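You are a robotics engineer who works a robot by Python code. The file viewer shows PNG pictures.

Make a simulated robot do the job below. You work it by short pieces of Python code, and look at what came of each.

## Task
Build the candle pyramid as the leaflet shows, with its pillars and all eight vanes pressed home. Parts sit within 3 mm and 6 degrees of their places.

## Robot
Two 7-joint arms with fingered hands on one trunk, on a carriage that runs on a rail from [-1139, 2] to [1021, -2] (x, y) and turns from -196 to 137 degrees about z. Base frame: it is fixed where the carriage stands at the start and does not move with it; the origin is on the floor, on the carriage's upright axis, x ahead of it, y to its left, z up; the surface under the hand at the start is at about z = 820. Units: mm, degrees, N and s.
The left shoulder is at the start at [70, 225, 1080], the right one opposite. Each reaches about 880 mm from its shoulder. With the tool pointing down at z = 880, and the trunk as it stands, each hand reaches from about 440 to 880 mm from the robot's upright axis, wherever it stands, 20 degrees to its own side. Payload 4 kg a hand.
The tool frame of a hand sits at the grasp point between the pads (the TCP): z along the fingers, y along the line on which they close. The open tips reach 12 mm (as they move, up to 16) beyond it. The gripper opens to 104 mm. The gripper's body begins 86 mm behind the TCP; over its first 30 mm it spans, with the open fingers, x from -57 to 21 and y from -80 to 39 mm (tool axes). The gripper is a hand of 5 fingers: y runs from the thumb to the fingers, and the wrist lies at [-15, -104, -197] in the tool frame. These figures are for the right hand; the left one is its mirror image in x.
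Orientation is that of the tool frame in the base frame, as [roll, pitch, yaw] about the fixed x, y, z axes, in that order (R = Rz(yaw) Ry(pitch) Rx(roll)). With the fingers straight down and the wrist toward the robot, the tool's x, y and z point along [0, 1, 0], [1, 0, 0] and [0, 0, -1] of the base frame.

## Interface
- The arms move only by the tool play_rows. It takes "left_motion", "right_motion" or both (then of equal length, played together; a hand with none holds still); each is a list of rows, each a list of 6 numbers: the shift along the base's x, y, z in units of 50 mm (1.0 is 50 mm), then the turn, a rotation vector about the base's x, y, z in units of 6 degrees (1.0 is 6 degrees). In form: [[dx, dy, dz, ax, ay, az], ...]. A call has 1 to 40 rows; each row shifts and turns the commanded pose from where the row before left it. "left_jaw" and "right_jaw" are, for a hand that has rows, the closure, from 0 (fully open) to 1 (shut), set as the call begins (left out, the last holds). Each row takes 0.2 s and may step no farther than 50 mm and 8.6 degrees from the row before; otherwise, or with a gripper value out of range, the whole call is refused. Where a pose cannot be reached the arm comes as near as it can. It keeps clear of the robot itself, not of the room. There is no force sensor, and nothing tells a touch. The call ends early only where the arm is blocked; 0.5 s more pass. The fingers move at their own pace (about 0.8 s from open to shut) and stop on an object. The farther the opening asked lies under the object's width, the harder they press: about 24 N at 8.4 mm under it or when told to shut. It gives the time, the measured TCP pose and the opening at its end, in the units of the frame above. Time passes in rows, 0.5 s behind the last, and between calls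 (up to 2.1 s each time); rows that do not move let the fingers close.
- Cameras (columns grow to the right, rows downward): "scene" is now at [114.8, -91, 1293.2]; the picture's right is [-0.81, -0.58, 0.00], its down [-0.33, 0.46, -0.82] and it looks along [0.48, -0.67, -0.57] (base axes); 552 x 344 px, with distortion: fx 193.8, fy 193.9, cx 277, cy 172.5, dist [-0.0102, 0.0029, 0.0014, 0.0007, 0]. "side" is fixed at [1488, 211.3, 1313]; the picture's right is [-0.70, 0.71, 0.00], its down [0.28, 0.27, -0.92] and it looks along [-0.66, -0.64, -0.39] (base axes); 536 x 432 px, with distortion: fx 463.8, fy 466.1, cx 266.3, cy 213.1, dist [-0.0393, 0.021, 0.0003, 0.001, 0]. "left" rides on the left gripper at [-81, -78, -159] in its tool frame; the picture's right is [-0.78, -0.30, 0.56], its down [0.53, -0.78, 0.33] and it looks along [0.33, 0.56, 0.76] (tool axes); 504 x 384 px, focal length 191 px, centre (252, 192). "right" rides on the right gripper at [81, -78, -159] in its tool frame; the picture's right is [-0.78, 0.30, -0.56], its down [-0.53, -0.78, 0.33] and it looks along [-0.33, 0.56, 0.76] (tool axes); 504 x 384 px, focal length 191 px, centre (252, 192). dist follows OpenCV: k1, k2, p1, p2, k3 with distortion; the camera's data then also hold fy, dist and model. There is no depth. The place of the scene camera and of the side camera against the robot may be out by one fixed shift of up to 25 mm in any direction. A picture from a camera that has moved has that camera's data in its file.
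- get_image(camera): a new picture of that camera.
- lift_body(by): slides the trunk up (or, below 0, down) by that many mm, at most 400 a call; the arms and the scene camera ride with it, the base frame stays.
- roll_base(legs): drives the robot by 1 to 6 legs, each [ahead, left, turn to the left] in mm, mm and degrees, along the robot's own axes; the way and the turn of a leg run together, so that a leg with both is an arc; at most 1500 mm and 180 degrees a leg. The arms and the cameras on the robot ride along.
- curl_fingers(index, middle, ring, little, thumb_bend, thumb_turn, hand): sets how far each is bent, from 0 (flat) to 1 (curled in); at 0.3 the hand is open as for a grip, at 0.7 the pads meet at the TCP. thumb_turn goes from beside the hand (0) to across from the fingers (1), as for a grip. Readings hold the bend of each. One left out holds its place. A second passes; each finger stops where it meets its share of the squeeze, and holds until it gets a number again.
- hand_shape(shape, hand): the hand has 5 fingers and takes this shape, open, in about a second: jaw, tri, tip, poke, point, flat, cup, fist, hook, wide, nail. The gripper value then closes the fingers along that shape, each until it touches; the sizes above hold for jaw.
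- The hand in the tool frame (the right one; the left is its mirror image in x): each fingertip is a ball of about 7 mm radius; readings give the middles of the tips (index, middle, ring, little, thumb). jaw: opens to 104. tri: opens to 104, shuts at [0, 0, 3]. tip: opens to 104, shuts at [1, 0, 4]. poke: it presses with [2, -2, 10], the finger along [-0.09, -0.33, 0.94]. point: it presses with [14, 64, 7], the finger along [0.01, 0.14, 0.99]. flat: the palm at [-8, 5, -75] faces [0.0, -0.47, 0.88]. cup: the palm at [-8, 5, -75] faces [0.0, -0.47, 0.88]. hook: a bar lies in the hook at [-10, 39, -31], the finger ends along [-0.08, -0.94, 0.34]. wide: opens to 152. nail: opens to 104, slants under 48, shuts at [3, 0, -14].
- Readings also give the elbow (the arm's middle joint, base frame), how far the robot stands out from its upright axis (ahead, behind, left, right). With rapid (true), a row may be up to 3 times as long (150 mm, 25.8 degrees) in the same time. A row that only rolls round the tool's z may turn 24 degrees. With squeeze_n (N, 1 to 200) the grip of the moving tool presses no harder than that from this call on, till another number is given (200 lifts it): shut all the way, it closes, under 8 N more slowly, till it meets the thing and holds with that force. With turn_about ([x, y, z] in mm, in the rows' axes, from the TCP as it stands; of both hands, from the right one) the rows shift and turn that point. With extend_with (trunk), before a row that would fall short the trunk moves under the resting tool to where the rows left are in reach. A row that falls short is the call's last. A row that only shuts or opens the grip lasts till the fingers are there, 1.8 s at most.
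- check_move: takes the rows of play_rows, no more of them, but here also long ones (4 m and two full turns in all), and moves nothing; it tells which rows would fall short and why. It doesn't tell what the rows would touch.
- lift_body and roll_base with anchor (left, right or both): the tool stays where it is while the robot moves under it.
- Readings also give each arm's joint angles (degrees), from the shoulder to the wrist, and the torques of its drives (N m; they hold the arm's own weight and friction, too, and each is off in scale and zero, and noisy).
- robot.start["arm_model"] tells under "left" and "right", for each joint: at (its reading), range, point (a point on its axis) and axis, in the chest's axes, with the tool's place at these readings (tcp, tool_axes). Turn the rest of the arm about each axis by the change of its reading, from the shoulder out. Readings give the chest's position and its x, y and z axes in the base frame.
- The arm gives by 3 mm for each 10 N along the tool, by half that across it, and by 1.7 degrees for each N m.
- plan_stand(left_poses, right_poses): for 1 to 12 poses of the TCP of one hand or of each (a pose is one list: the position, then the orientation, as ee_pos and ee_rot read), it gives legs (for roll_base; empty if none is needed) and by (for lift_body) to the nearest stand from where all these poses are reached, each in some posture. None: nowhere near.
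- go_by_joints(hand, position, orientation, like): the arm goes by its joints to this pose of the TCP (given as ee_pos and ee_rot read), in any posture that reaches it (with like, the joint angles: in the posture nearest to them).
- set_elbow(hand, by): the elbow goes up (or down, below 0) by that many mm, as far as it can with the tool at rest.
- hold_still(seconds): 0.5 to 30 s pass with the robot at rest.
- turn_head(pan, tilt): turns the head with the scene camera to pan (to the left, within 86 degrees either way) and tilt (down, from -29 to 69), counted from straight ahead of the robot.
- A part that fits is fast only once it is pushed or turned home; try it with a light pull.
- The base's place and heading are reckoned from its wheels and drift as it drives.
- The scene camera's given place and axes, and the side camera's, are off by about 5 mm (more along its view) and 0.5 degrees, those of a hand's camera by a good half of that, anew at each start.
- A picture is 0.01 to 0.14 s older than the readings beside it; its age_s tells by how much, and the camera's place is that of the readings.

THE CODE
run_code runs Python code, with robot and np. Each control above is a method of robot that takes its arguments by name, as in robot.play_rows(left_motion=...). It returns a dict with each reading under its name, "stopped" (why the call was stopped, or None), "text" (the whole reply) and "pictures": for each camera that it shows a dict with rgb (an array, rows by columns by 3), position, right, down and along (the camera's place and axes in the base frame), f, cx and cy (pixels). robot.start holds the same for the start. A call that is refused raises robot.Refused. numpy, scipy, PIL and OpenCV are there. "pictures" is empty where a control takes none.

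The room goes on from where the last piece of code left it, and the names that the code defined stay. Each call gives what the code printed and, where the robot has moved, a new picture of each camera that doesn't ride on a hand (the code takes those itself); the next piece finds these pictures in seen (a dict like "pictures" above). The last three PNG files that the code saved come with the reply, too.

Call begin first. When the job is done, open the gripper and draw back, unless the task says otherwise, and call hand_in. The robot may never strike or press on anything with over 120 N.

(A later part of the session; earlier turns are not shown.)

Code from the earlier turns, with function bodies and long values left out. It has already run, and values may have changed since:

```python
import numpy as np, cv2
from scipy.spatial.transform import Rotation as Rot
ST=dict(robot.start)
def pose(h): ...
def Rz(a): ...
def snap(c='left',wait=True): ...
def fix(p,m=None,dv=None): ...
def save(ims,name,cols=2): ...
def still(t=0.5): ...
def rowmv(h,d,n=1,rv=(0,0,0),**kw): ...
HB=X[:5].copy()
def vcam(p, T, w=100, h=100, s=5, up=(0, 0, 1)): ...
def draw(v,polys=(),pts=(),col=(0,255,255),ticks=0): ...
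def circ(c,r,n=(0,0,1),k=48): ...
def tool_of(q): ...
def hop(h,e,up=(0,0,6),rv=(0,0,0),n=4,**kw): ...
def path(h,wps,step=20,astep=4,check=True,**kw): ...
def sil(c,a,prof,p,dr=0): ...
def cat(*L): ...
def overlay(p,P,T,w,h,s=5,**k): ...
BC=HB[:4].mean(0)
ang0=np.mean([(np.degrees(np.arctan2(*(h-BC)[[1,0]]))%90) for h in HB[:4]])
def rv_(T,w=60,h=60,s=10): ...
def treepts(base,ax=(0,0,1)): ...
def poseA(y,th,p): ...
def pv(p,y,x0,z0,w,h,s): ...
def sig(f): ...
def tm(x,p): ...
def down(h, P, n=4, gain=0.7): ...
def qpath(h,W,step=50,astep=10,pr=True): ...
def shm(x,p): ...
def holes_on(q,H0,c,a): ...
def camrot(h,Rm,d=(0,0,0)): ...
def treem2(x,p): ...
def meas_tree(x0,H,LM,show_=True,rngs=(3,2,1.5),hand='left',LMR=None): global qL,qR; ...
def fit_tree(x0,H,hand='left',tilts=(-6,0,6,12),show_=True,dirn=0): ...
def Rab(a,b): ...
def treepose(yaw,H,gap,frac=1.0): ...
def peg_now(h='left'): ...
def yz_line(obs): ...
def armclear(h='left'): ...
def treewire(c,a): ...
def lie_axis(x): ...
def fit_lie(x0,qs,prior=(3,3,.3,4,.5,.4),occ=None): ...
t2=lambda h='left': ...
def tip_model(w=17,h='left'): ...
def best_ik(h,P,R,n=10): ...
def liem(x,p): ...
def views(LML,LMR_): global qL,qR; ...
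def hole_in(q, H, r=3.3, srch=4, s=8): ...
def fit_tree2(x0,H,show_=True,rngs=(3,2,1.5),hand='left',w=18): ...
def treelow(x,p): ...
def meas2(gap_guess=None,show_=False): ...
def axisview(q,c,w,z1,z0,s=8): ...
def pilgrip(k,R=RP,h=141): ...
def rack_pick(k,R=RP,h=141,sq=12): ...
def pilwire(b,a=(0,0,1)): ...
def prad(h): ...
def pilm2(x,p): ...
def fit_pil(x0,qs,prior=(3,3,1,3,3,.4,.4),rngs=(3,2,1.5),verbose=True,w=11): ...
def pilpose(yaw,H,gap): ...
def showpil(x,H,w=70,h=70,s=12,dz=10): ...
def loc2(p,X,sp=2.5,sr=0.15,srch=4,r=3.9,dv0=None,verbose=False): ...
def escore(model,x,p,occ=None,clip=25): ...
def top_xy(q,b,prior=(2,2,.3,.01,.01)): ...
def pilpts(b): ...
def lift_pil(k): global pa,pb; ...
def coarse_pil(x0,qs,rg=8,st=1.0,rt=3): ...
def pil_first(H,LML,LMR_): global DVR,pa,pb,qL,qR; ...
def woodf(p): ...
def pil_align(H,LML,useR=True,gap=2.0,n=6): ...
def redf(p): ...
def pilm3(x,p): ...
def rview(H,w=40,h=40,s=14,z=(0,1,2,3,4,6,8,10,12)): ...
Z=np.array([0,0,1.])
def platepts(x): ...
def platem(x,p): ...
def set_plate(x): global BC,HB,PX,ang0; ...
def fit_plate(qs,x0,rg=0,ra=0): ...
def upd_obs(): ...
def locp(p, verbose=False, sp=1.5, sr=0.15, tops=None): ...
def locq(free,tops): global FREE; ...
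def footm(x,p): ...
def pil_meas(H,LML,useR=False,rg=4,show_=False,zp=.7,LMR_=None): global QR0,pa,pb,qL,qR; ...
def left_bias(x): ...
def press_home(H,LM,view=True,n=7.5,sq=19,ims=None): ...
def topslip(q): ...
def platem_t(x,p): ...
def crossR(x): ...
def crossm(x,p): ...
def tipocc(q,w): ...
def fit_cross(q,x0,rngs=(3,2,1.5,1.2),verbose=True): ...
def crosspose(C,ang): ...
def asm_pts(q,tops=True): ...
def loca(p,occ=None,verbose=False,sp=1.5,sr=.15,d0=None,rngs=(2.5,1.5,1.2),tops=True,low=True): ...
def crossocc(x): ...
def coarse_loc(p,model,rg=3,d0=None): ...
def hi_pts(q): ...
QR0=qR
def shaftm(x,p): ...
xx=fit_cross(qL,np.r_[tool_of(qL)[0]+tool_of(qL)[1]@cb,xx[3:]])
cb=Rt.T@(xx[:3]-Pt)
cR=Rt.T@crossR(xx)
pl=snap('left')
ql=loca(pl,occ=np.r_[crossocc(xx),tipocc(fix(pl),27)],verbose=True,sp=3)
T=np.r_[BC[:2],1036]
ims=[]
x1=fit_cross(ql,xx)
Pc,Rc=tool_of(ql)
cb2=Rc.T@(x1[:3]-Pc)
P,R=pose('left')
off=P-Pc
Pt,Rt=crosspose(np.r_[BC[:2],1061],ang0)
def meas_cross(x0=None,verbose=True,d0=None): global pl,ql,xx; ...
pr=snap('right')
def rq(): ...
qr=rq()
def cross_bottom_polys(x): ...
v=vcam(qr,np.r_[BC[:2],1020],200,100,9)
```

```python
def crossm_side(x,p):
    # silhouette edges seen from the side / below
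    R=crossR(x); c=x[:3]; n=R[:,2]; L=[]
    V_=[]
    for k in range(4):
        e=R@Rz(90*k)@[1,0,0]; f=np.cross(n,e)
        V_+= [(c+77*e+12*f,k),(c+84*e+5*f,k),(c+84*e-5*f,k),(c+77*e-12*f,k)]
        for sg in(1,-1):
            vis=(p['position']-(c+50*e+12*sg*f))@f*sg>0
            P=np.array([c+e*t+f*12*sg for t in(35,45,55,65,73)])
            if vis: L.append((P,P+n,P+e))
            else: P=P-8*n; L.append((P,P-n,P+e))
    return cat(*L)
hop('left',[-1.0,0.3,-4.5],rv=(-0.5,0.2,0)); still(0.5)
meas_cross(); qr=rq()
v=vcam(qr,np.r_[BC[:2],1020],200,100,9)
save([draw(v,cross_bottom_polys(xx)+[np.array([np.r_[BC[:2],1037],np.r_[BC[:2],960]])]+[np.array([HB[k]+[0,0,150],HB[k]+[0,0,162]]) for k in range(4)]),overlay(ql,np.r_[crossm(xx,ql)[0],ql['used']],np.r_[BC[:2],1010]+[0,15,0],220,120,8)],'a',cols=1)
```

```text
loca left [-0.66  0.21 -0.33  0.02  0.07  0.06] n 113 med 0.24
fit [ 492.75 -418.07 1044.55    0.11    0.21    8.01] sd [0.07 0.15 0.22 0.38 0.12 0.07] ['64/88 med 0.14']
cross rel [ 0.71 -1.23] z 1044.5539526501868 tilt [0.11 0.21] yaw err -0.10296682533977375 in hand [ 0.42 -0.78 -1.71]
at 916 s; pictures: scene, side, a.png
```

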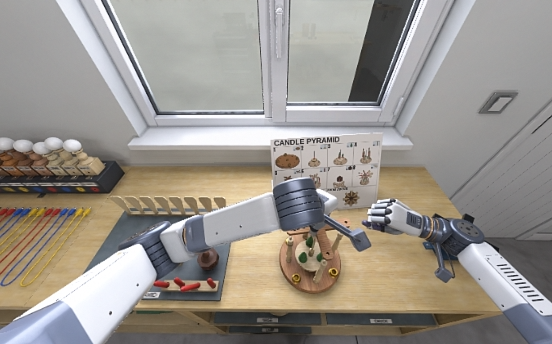

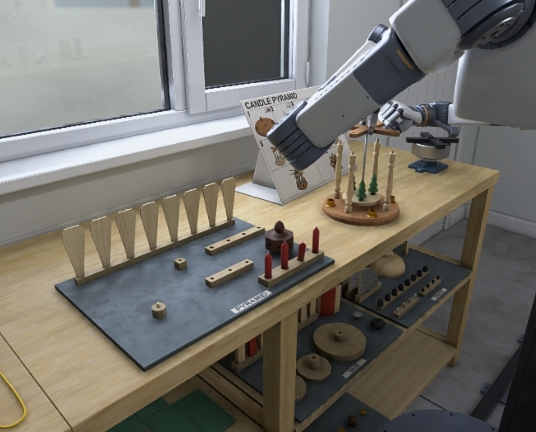

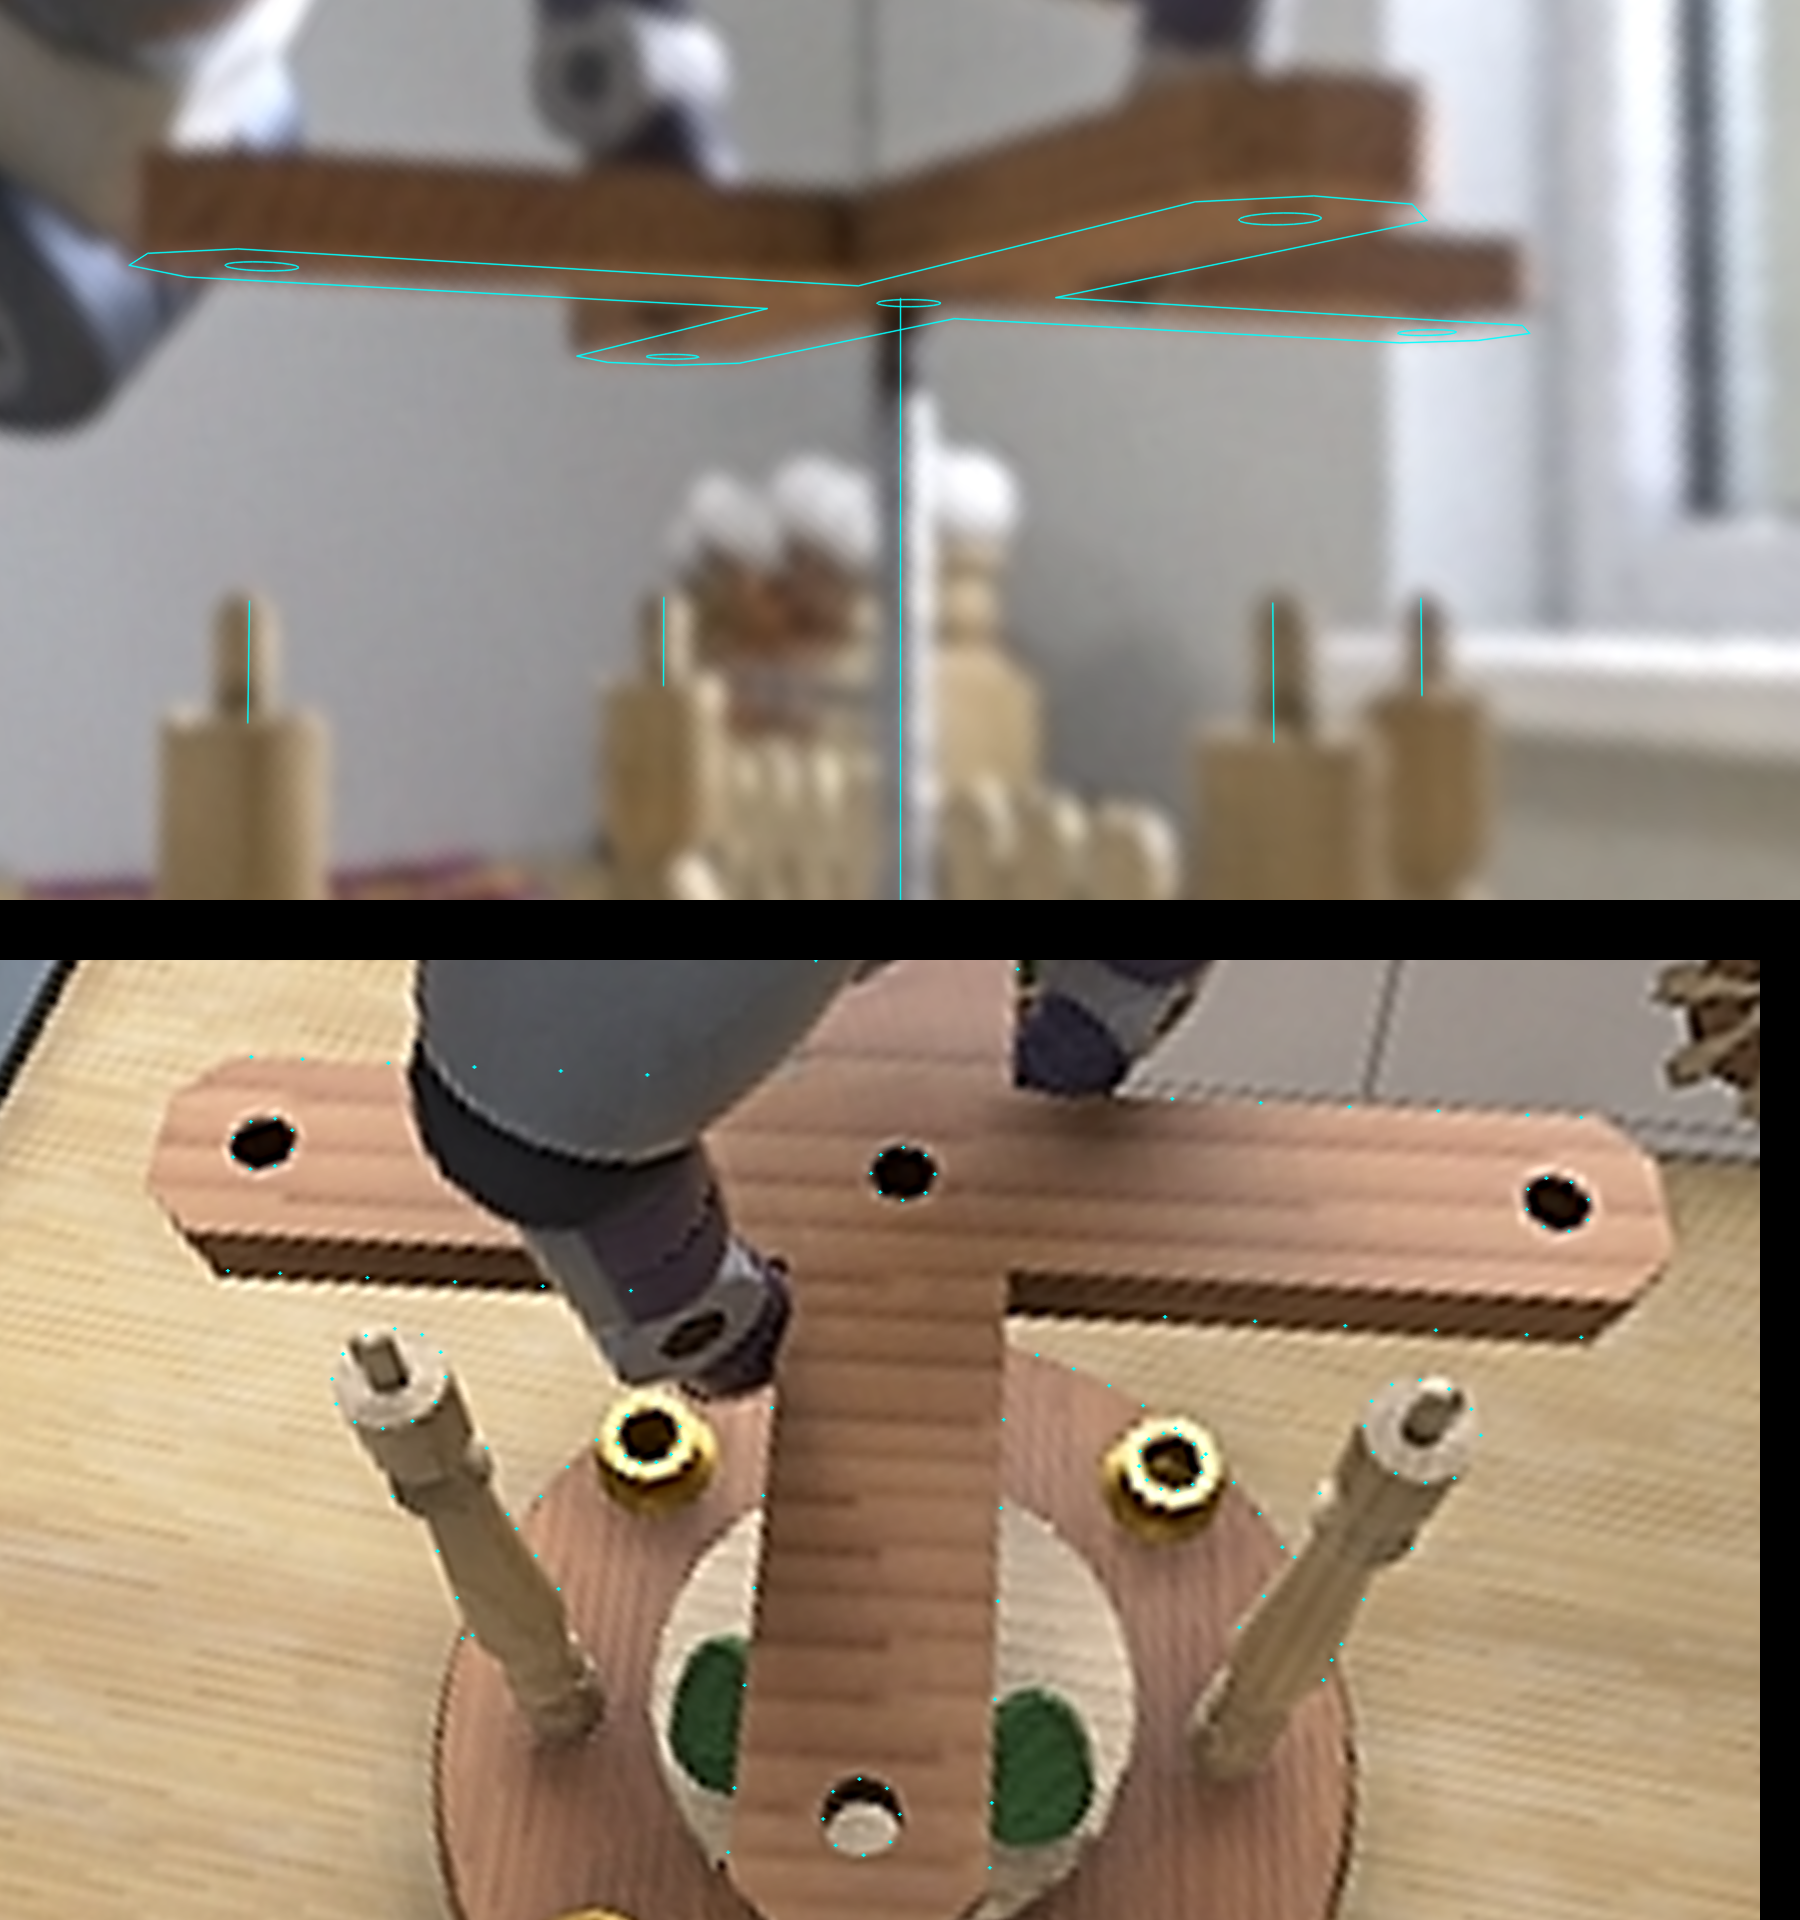

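```python
rowmv('left',[-0.3,0.2,-7],n=5); still(0.5)
meas_cross(); qr=rq()
def crossview():
    v=vcam(qr,np.r_[BC[:2],1015],200,90,9)
    save([v['rgb'],overlay(ql,np.r_[crossm(xx,ql)[0],ql['used']],np.r_[BC[:2],xx[2]-20]+[0,15,0],220,120,8)],'a',cols=1)
crossview()
```

```text
loca left [-1.12  0.65 -0.33  0.07 -0.02  0.1 ] n 113 med 0.18
fit [ 491.54 -418.34 1037.92   -0.12    0.27    8.03] sd [0.07 0.14 0.22 0.38 0.12 0.07] ['64/88 med 0.14']
cross rel [-0.49 -1.5 ] z 1037.9215768019083 tilt [-0.12  0.27] yaw err -0.07845089846693298 in hand [ 0.47 -0.77 -1.75]
at 917 s; pictures: scene, side, a.png
```

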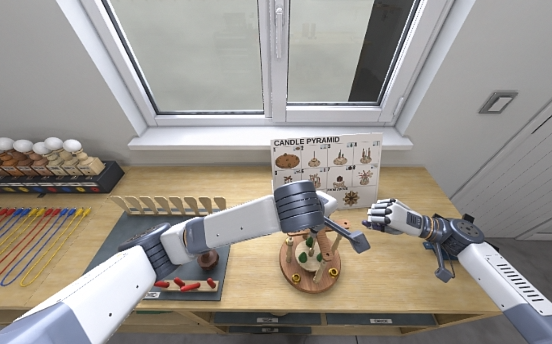

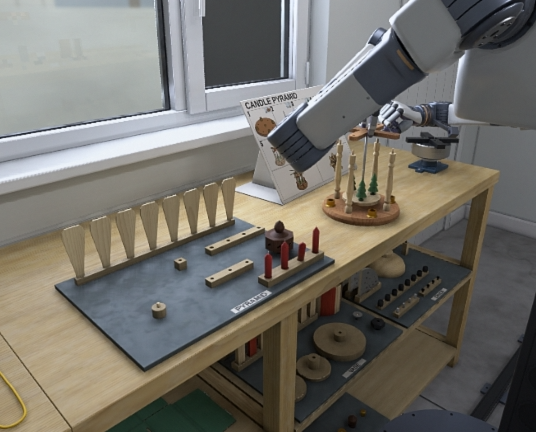

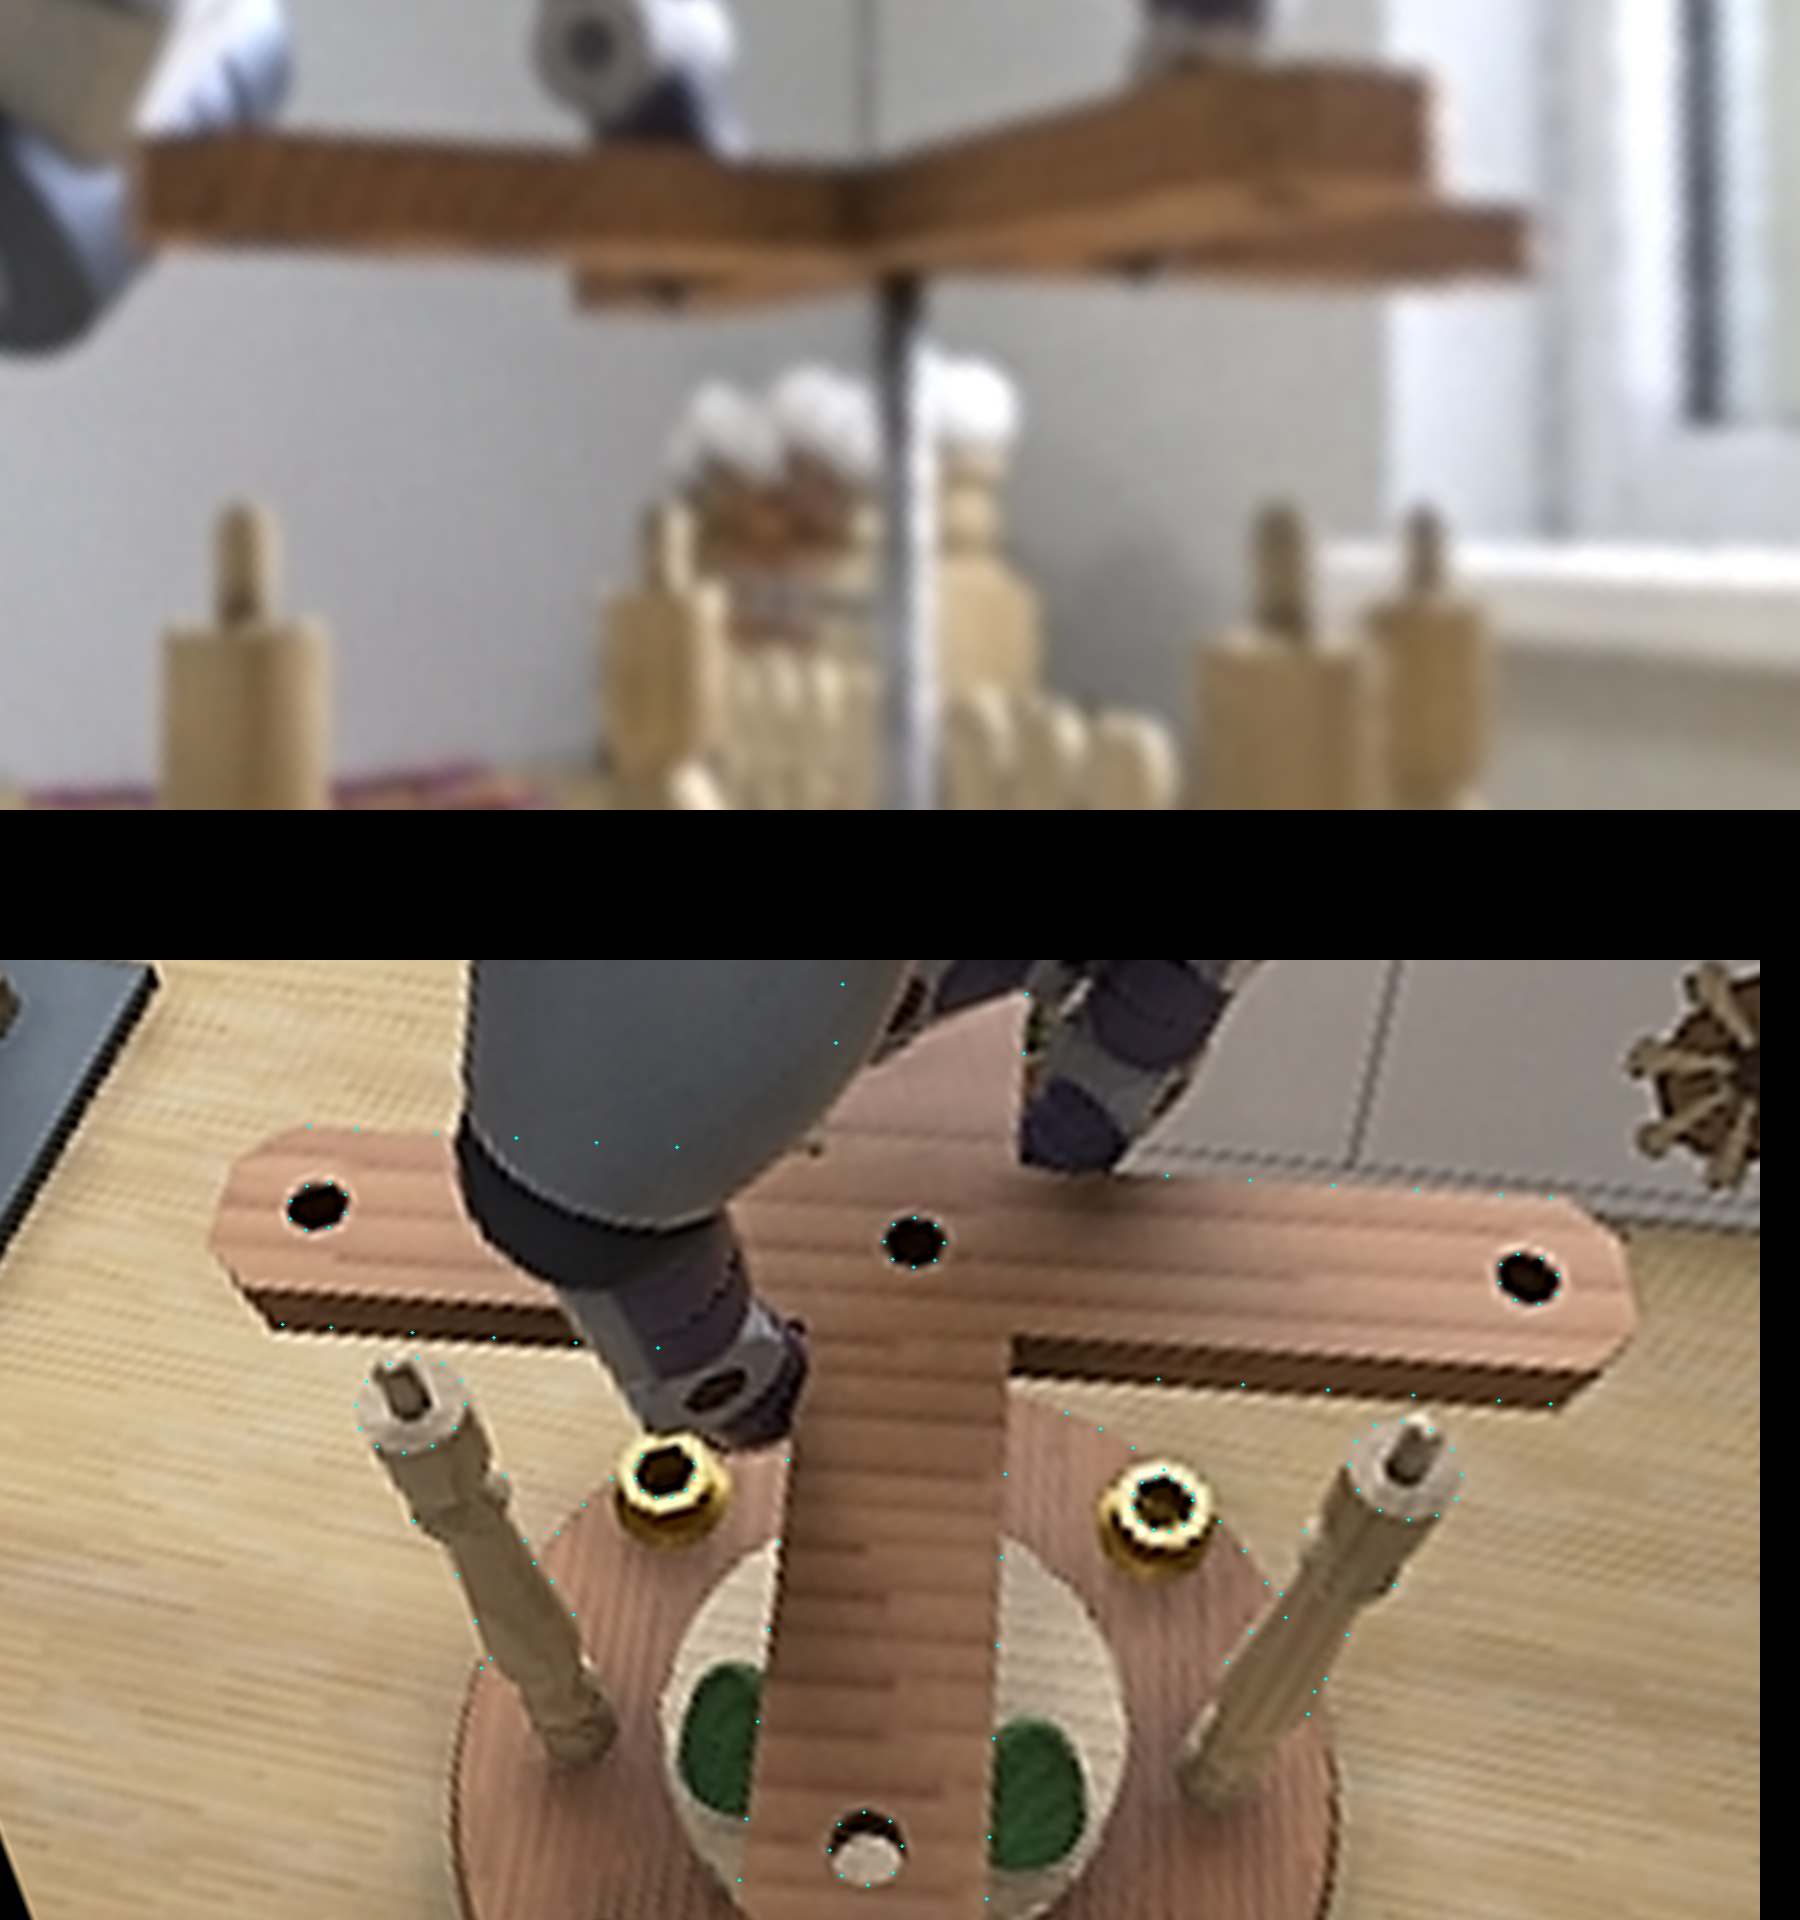

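```python
rowmv('left',[0.3,0.5,-11],n=5); still(0.5)
meas_cross()
rowmv('left',[0,0,-12],n=5); still(0.5)
meas_cross(); qr=rq()
v=vcam(qr,np.r_[BC[:2],1005],200,90,9)
save([draw(v,cross_bottom_polys(xx)[1::2]),overlay(ql,np.r_[crossm(xx,ql)[0],ql['used']],np.r_[BC[:2],xx[2]-20]+[0,15,0],220,120,8)],'a',cols=1)
```

```text
loca left [-1.31  0.92 -2.06  0.03 -0.09  0.17] n 99 med 0.18
fit [ 491.09 -417.78 1026.81   -0.2     0.11    8.07] sd [0.07 0.14 0.22 0.39 0.12 0.07] ['64/88 med 0.14']
cross rel [-0.94 -0.94] z 1026.8078201374756 tilt [-0.2   0.11] yaw err -0.04606926757736929 in hand [ 0.45 -0.78 -1.68]
loca left [-0.71 -0.64 -1.15  0.01  0.    0.02] n 69 med 0.14
fit [ 491.65 -417.04 1014.14   -0.01    0.23    7.96] sd [0.07 0.14 0.22 0.38 0.12 0.07] ['64/88 med 0.11']
cross rel [-0.38 -0.2 ] z 1014.1445124476936 tilt [-0.01  0.23] yaw err -0.1513303324084987 in hand [ 0.51 -0.74 -1.65]
at 921 s; pictures: scene, side, a.png
```

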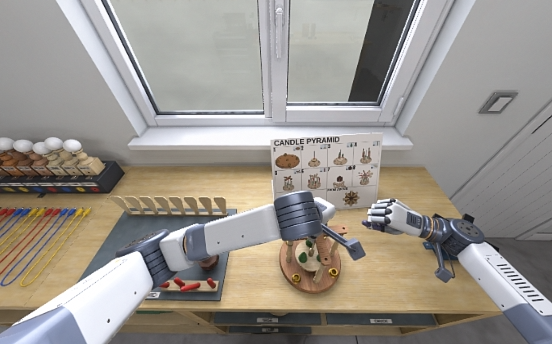

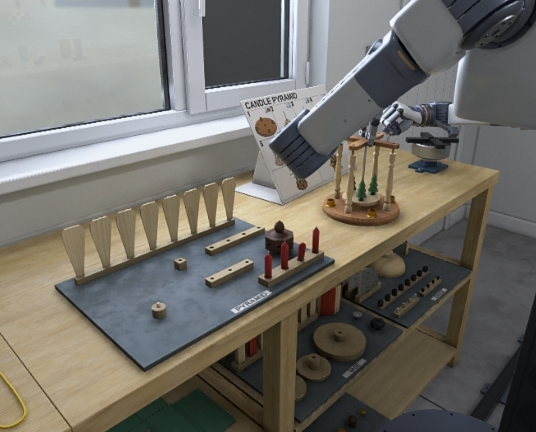

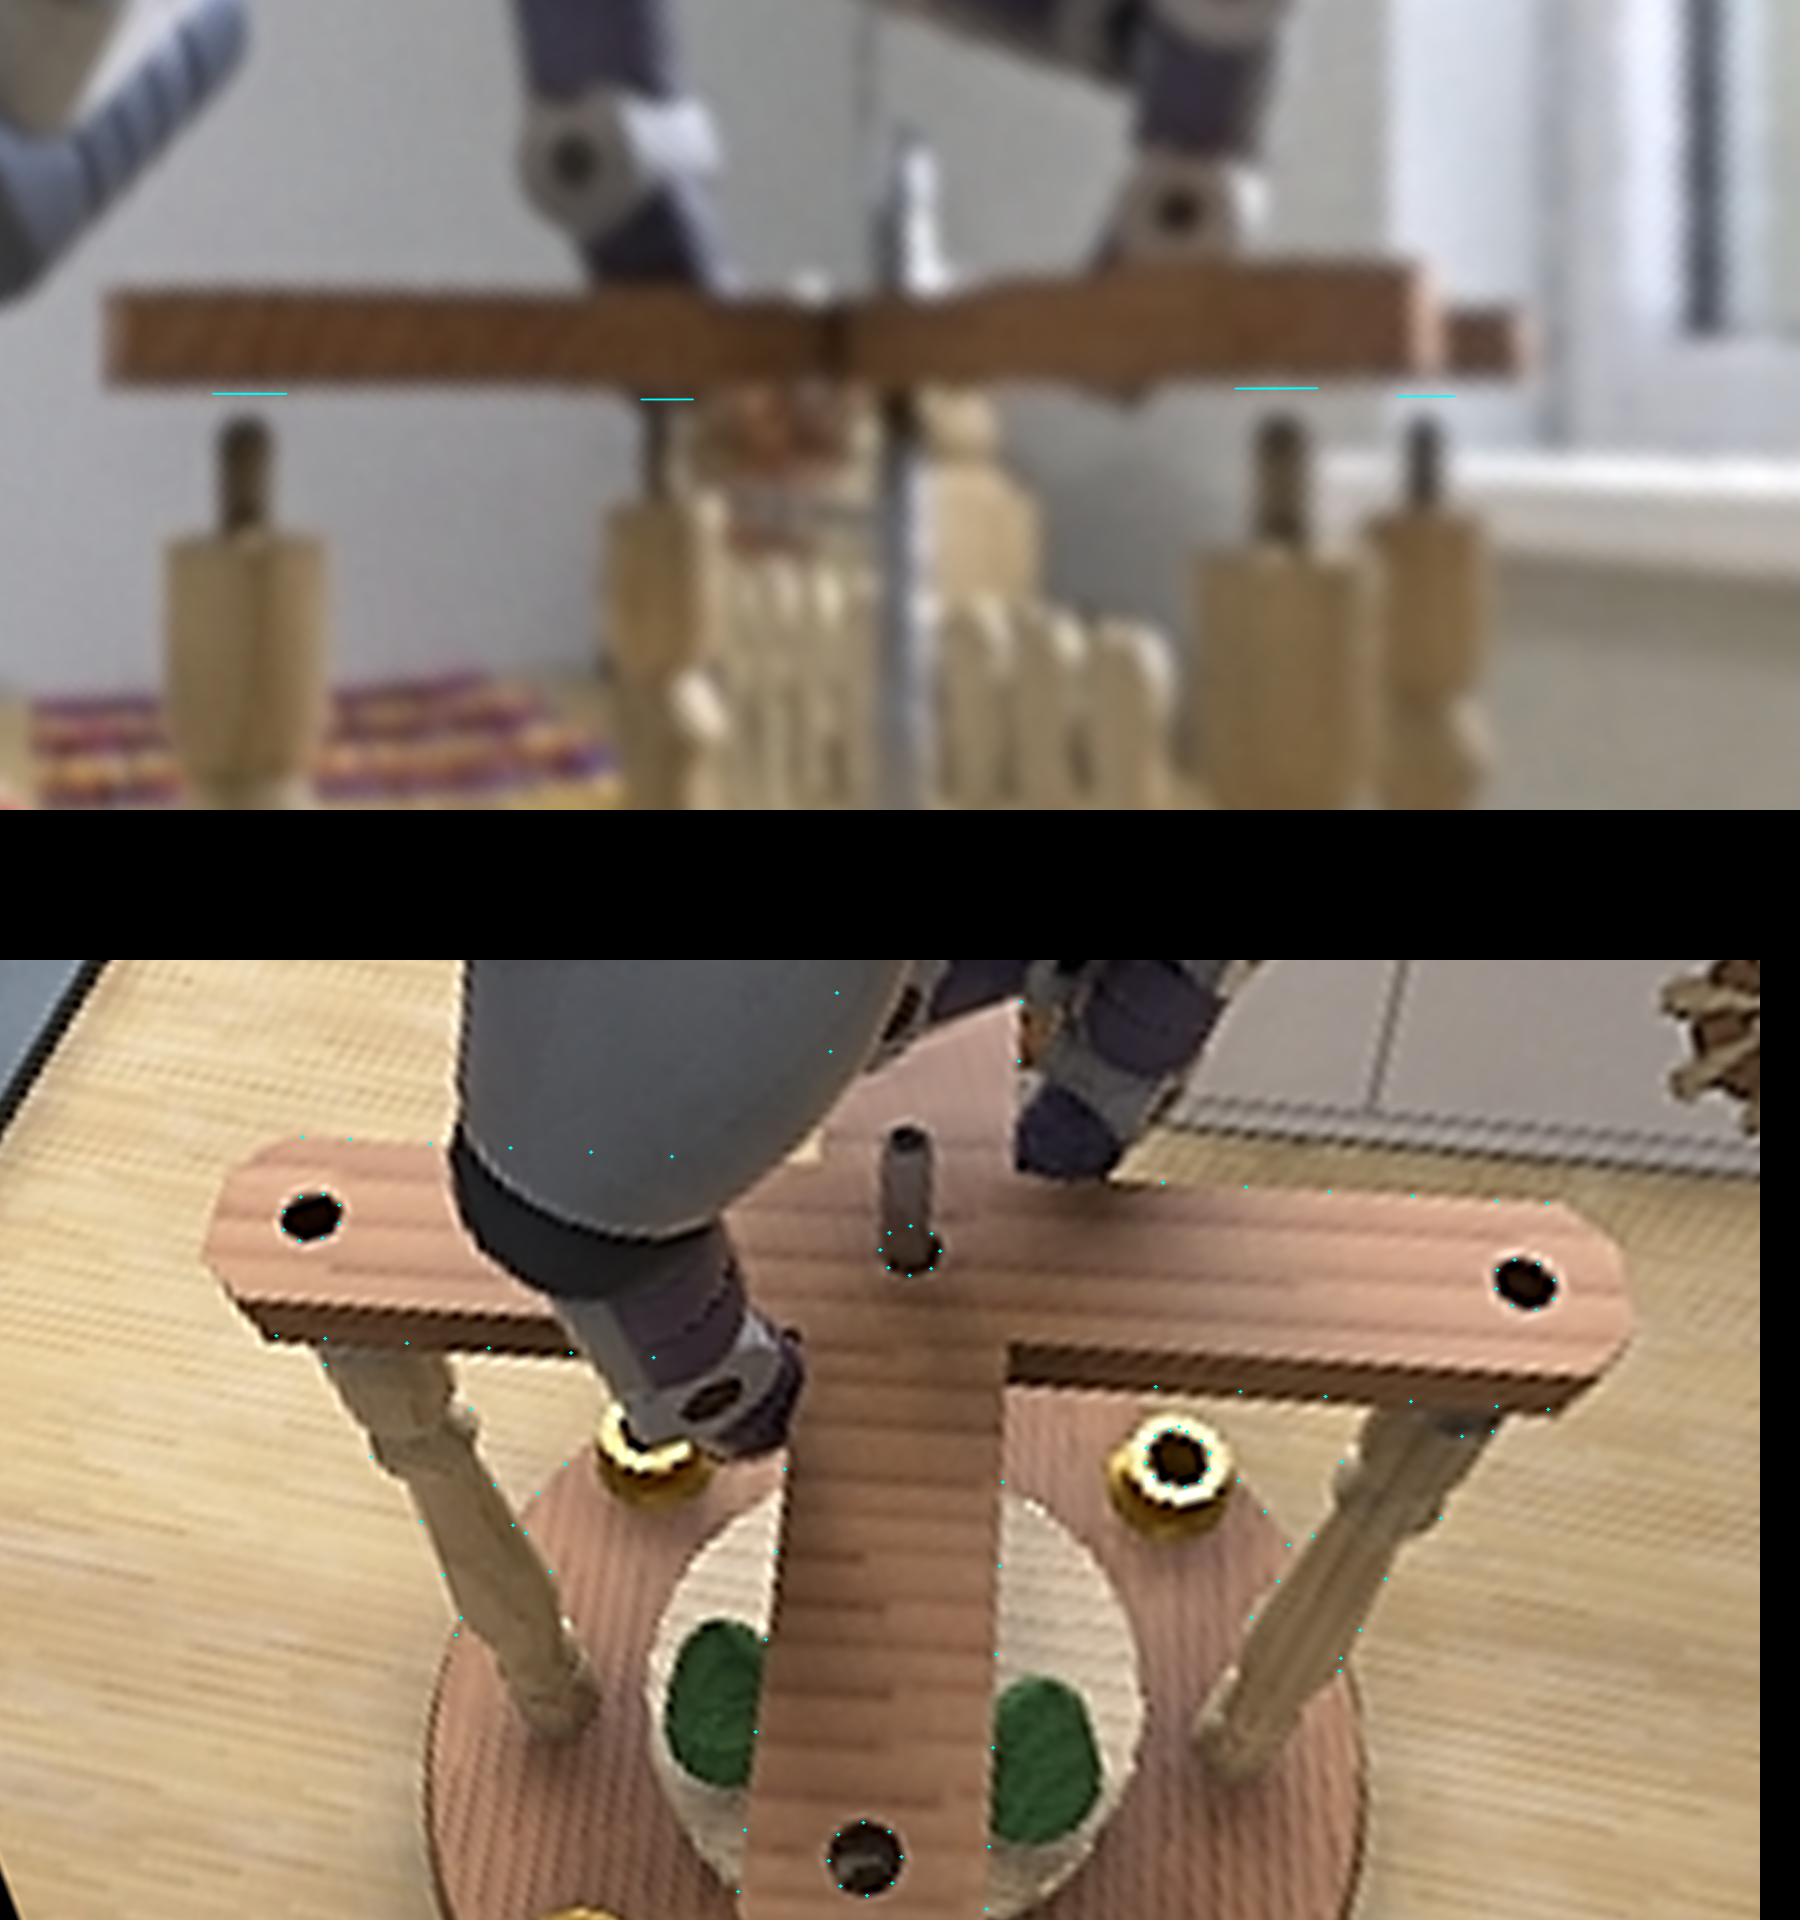

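```python
rowmv('left',[0.2,0,-8],n=6); still(0.5)
meas_cross(); qr=rq()
def crossview():
    v=vcam(qr,np.r_[BC[:2],1005],200,90,9)
    save([v['rgb'],overlay(ql,np.r_[crossm(xx,ql)[0],ql['used']],np.r_[BC[:2],xx[2]-20]+[0,15,0],220,120,8)],'a',cols=1)
crossview()
```

```text
loca left [-0.52 -1.32  0.15  0.27  0.18  0.14] n 76 med 0.20
fit [ 491.27 -419.02 1010.73   -0.27   -0.66    6.51] sd [0.07 0.15 0.22 0.39 0.12 0.07] ['64/88 med 0.17']
cross rel [-0.76 -2.17] z 1010.7322339378305 tilt [-0.27 -0.66] yaw err -1.601055112906474 in hand [ 0.42  0.01 -2.71]
at 923 s; pictures: scene, side, a.png
```

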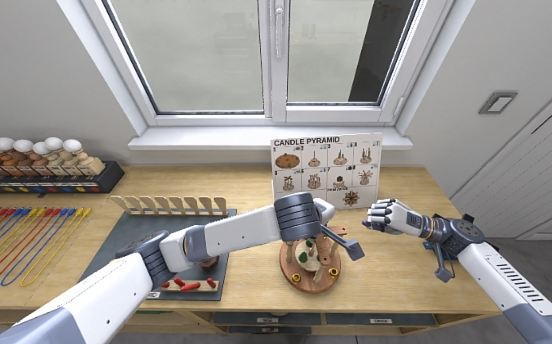

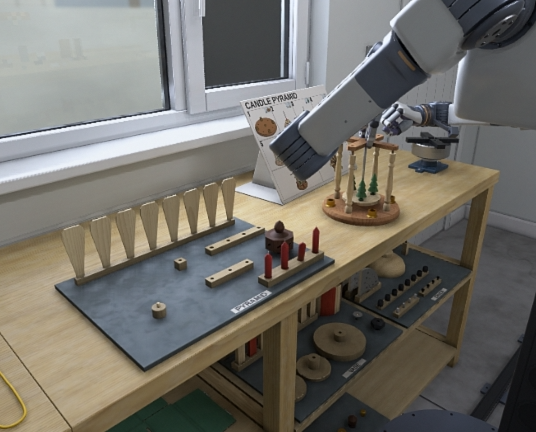

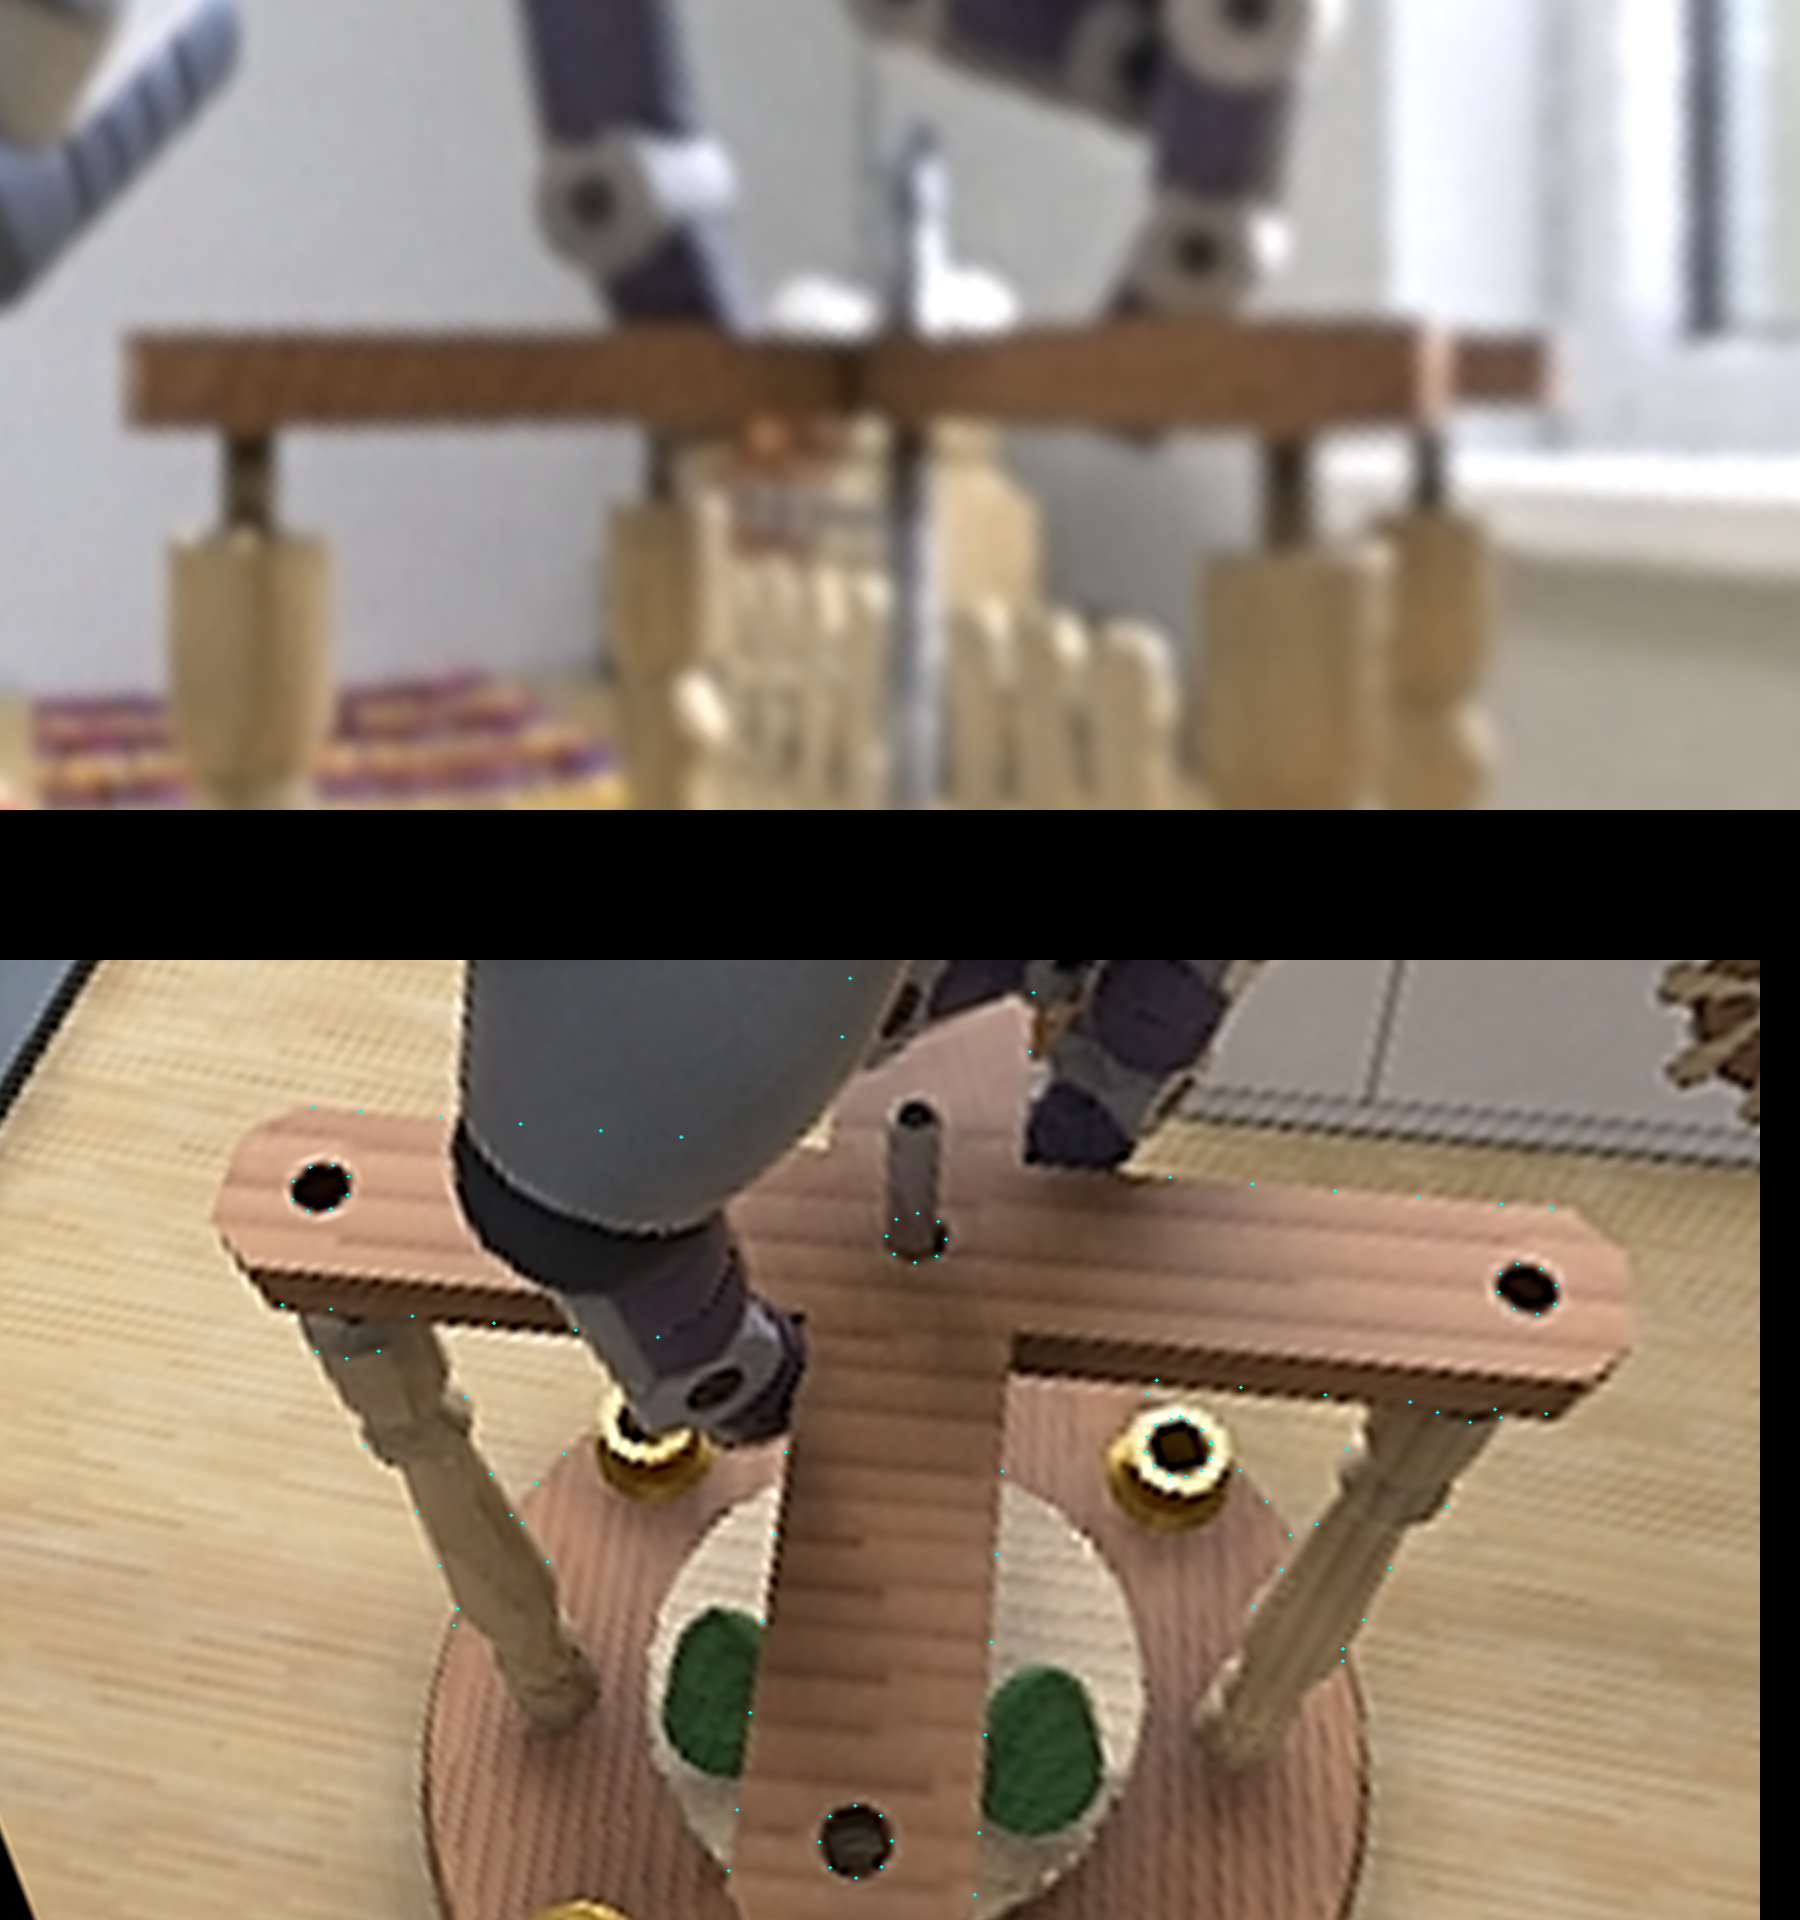

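```python
print(pose('left')[0], ST['left_joint torques'] if 'left_joint torques' in ST else [k for k in ST if k.startswith('left')])
rowmv('left',[0,0,6.5],n=4); still(0.5)
print(pose('left')[0])
meas_cross(); qr=rq()
v=vcam(qr,np.r_[BC[:2],1005],200,90,9)
save([draw(v,cross_bottom_polys(xx)[1::2]),overlay(ql,np.r_[crossm(xx,ql)[0],ql['used']],np.r_[BC[:2],xx[2]-20]+[0,15,0],220,120,8)],'a',cols=1)
```

```text
[ 490.8 -419.7 1009.2] [12.87, -3.33, 2.19, 3.43, -0.08, 0.34, 0.25]
[ 491.3 -418.6 1011.5]
loca left [-0.36 -0.23  0.1   0.11  0.12  0.16] n 79 med 0.17
fit [ 491.33 -418.63 1012.54    0.57   -0.76    9.44] sd [0.07 0.15 0.23 0.38 0.12 0.07] ['64/88 med 0.13']
cross rel [-0.71 -1.78] z 1012.5368340250775 tilt [ 0.57 -0.76] yaw err 1.329204766564251 in hand [ 0.17  0.29 -1.13]
at 925 s; pictures: scene, side, a.png
```

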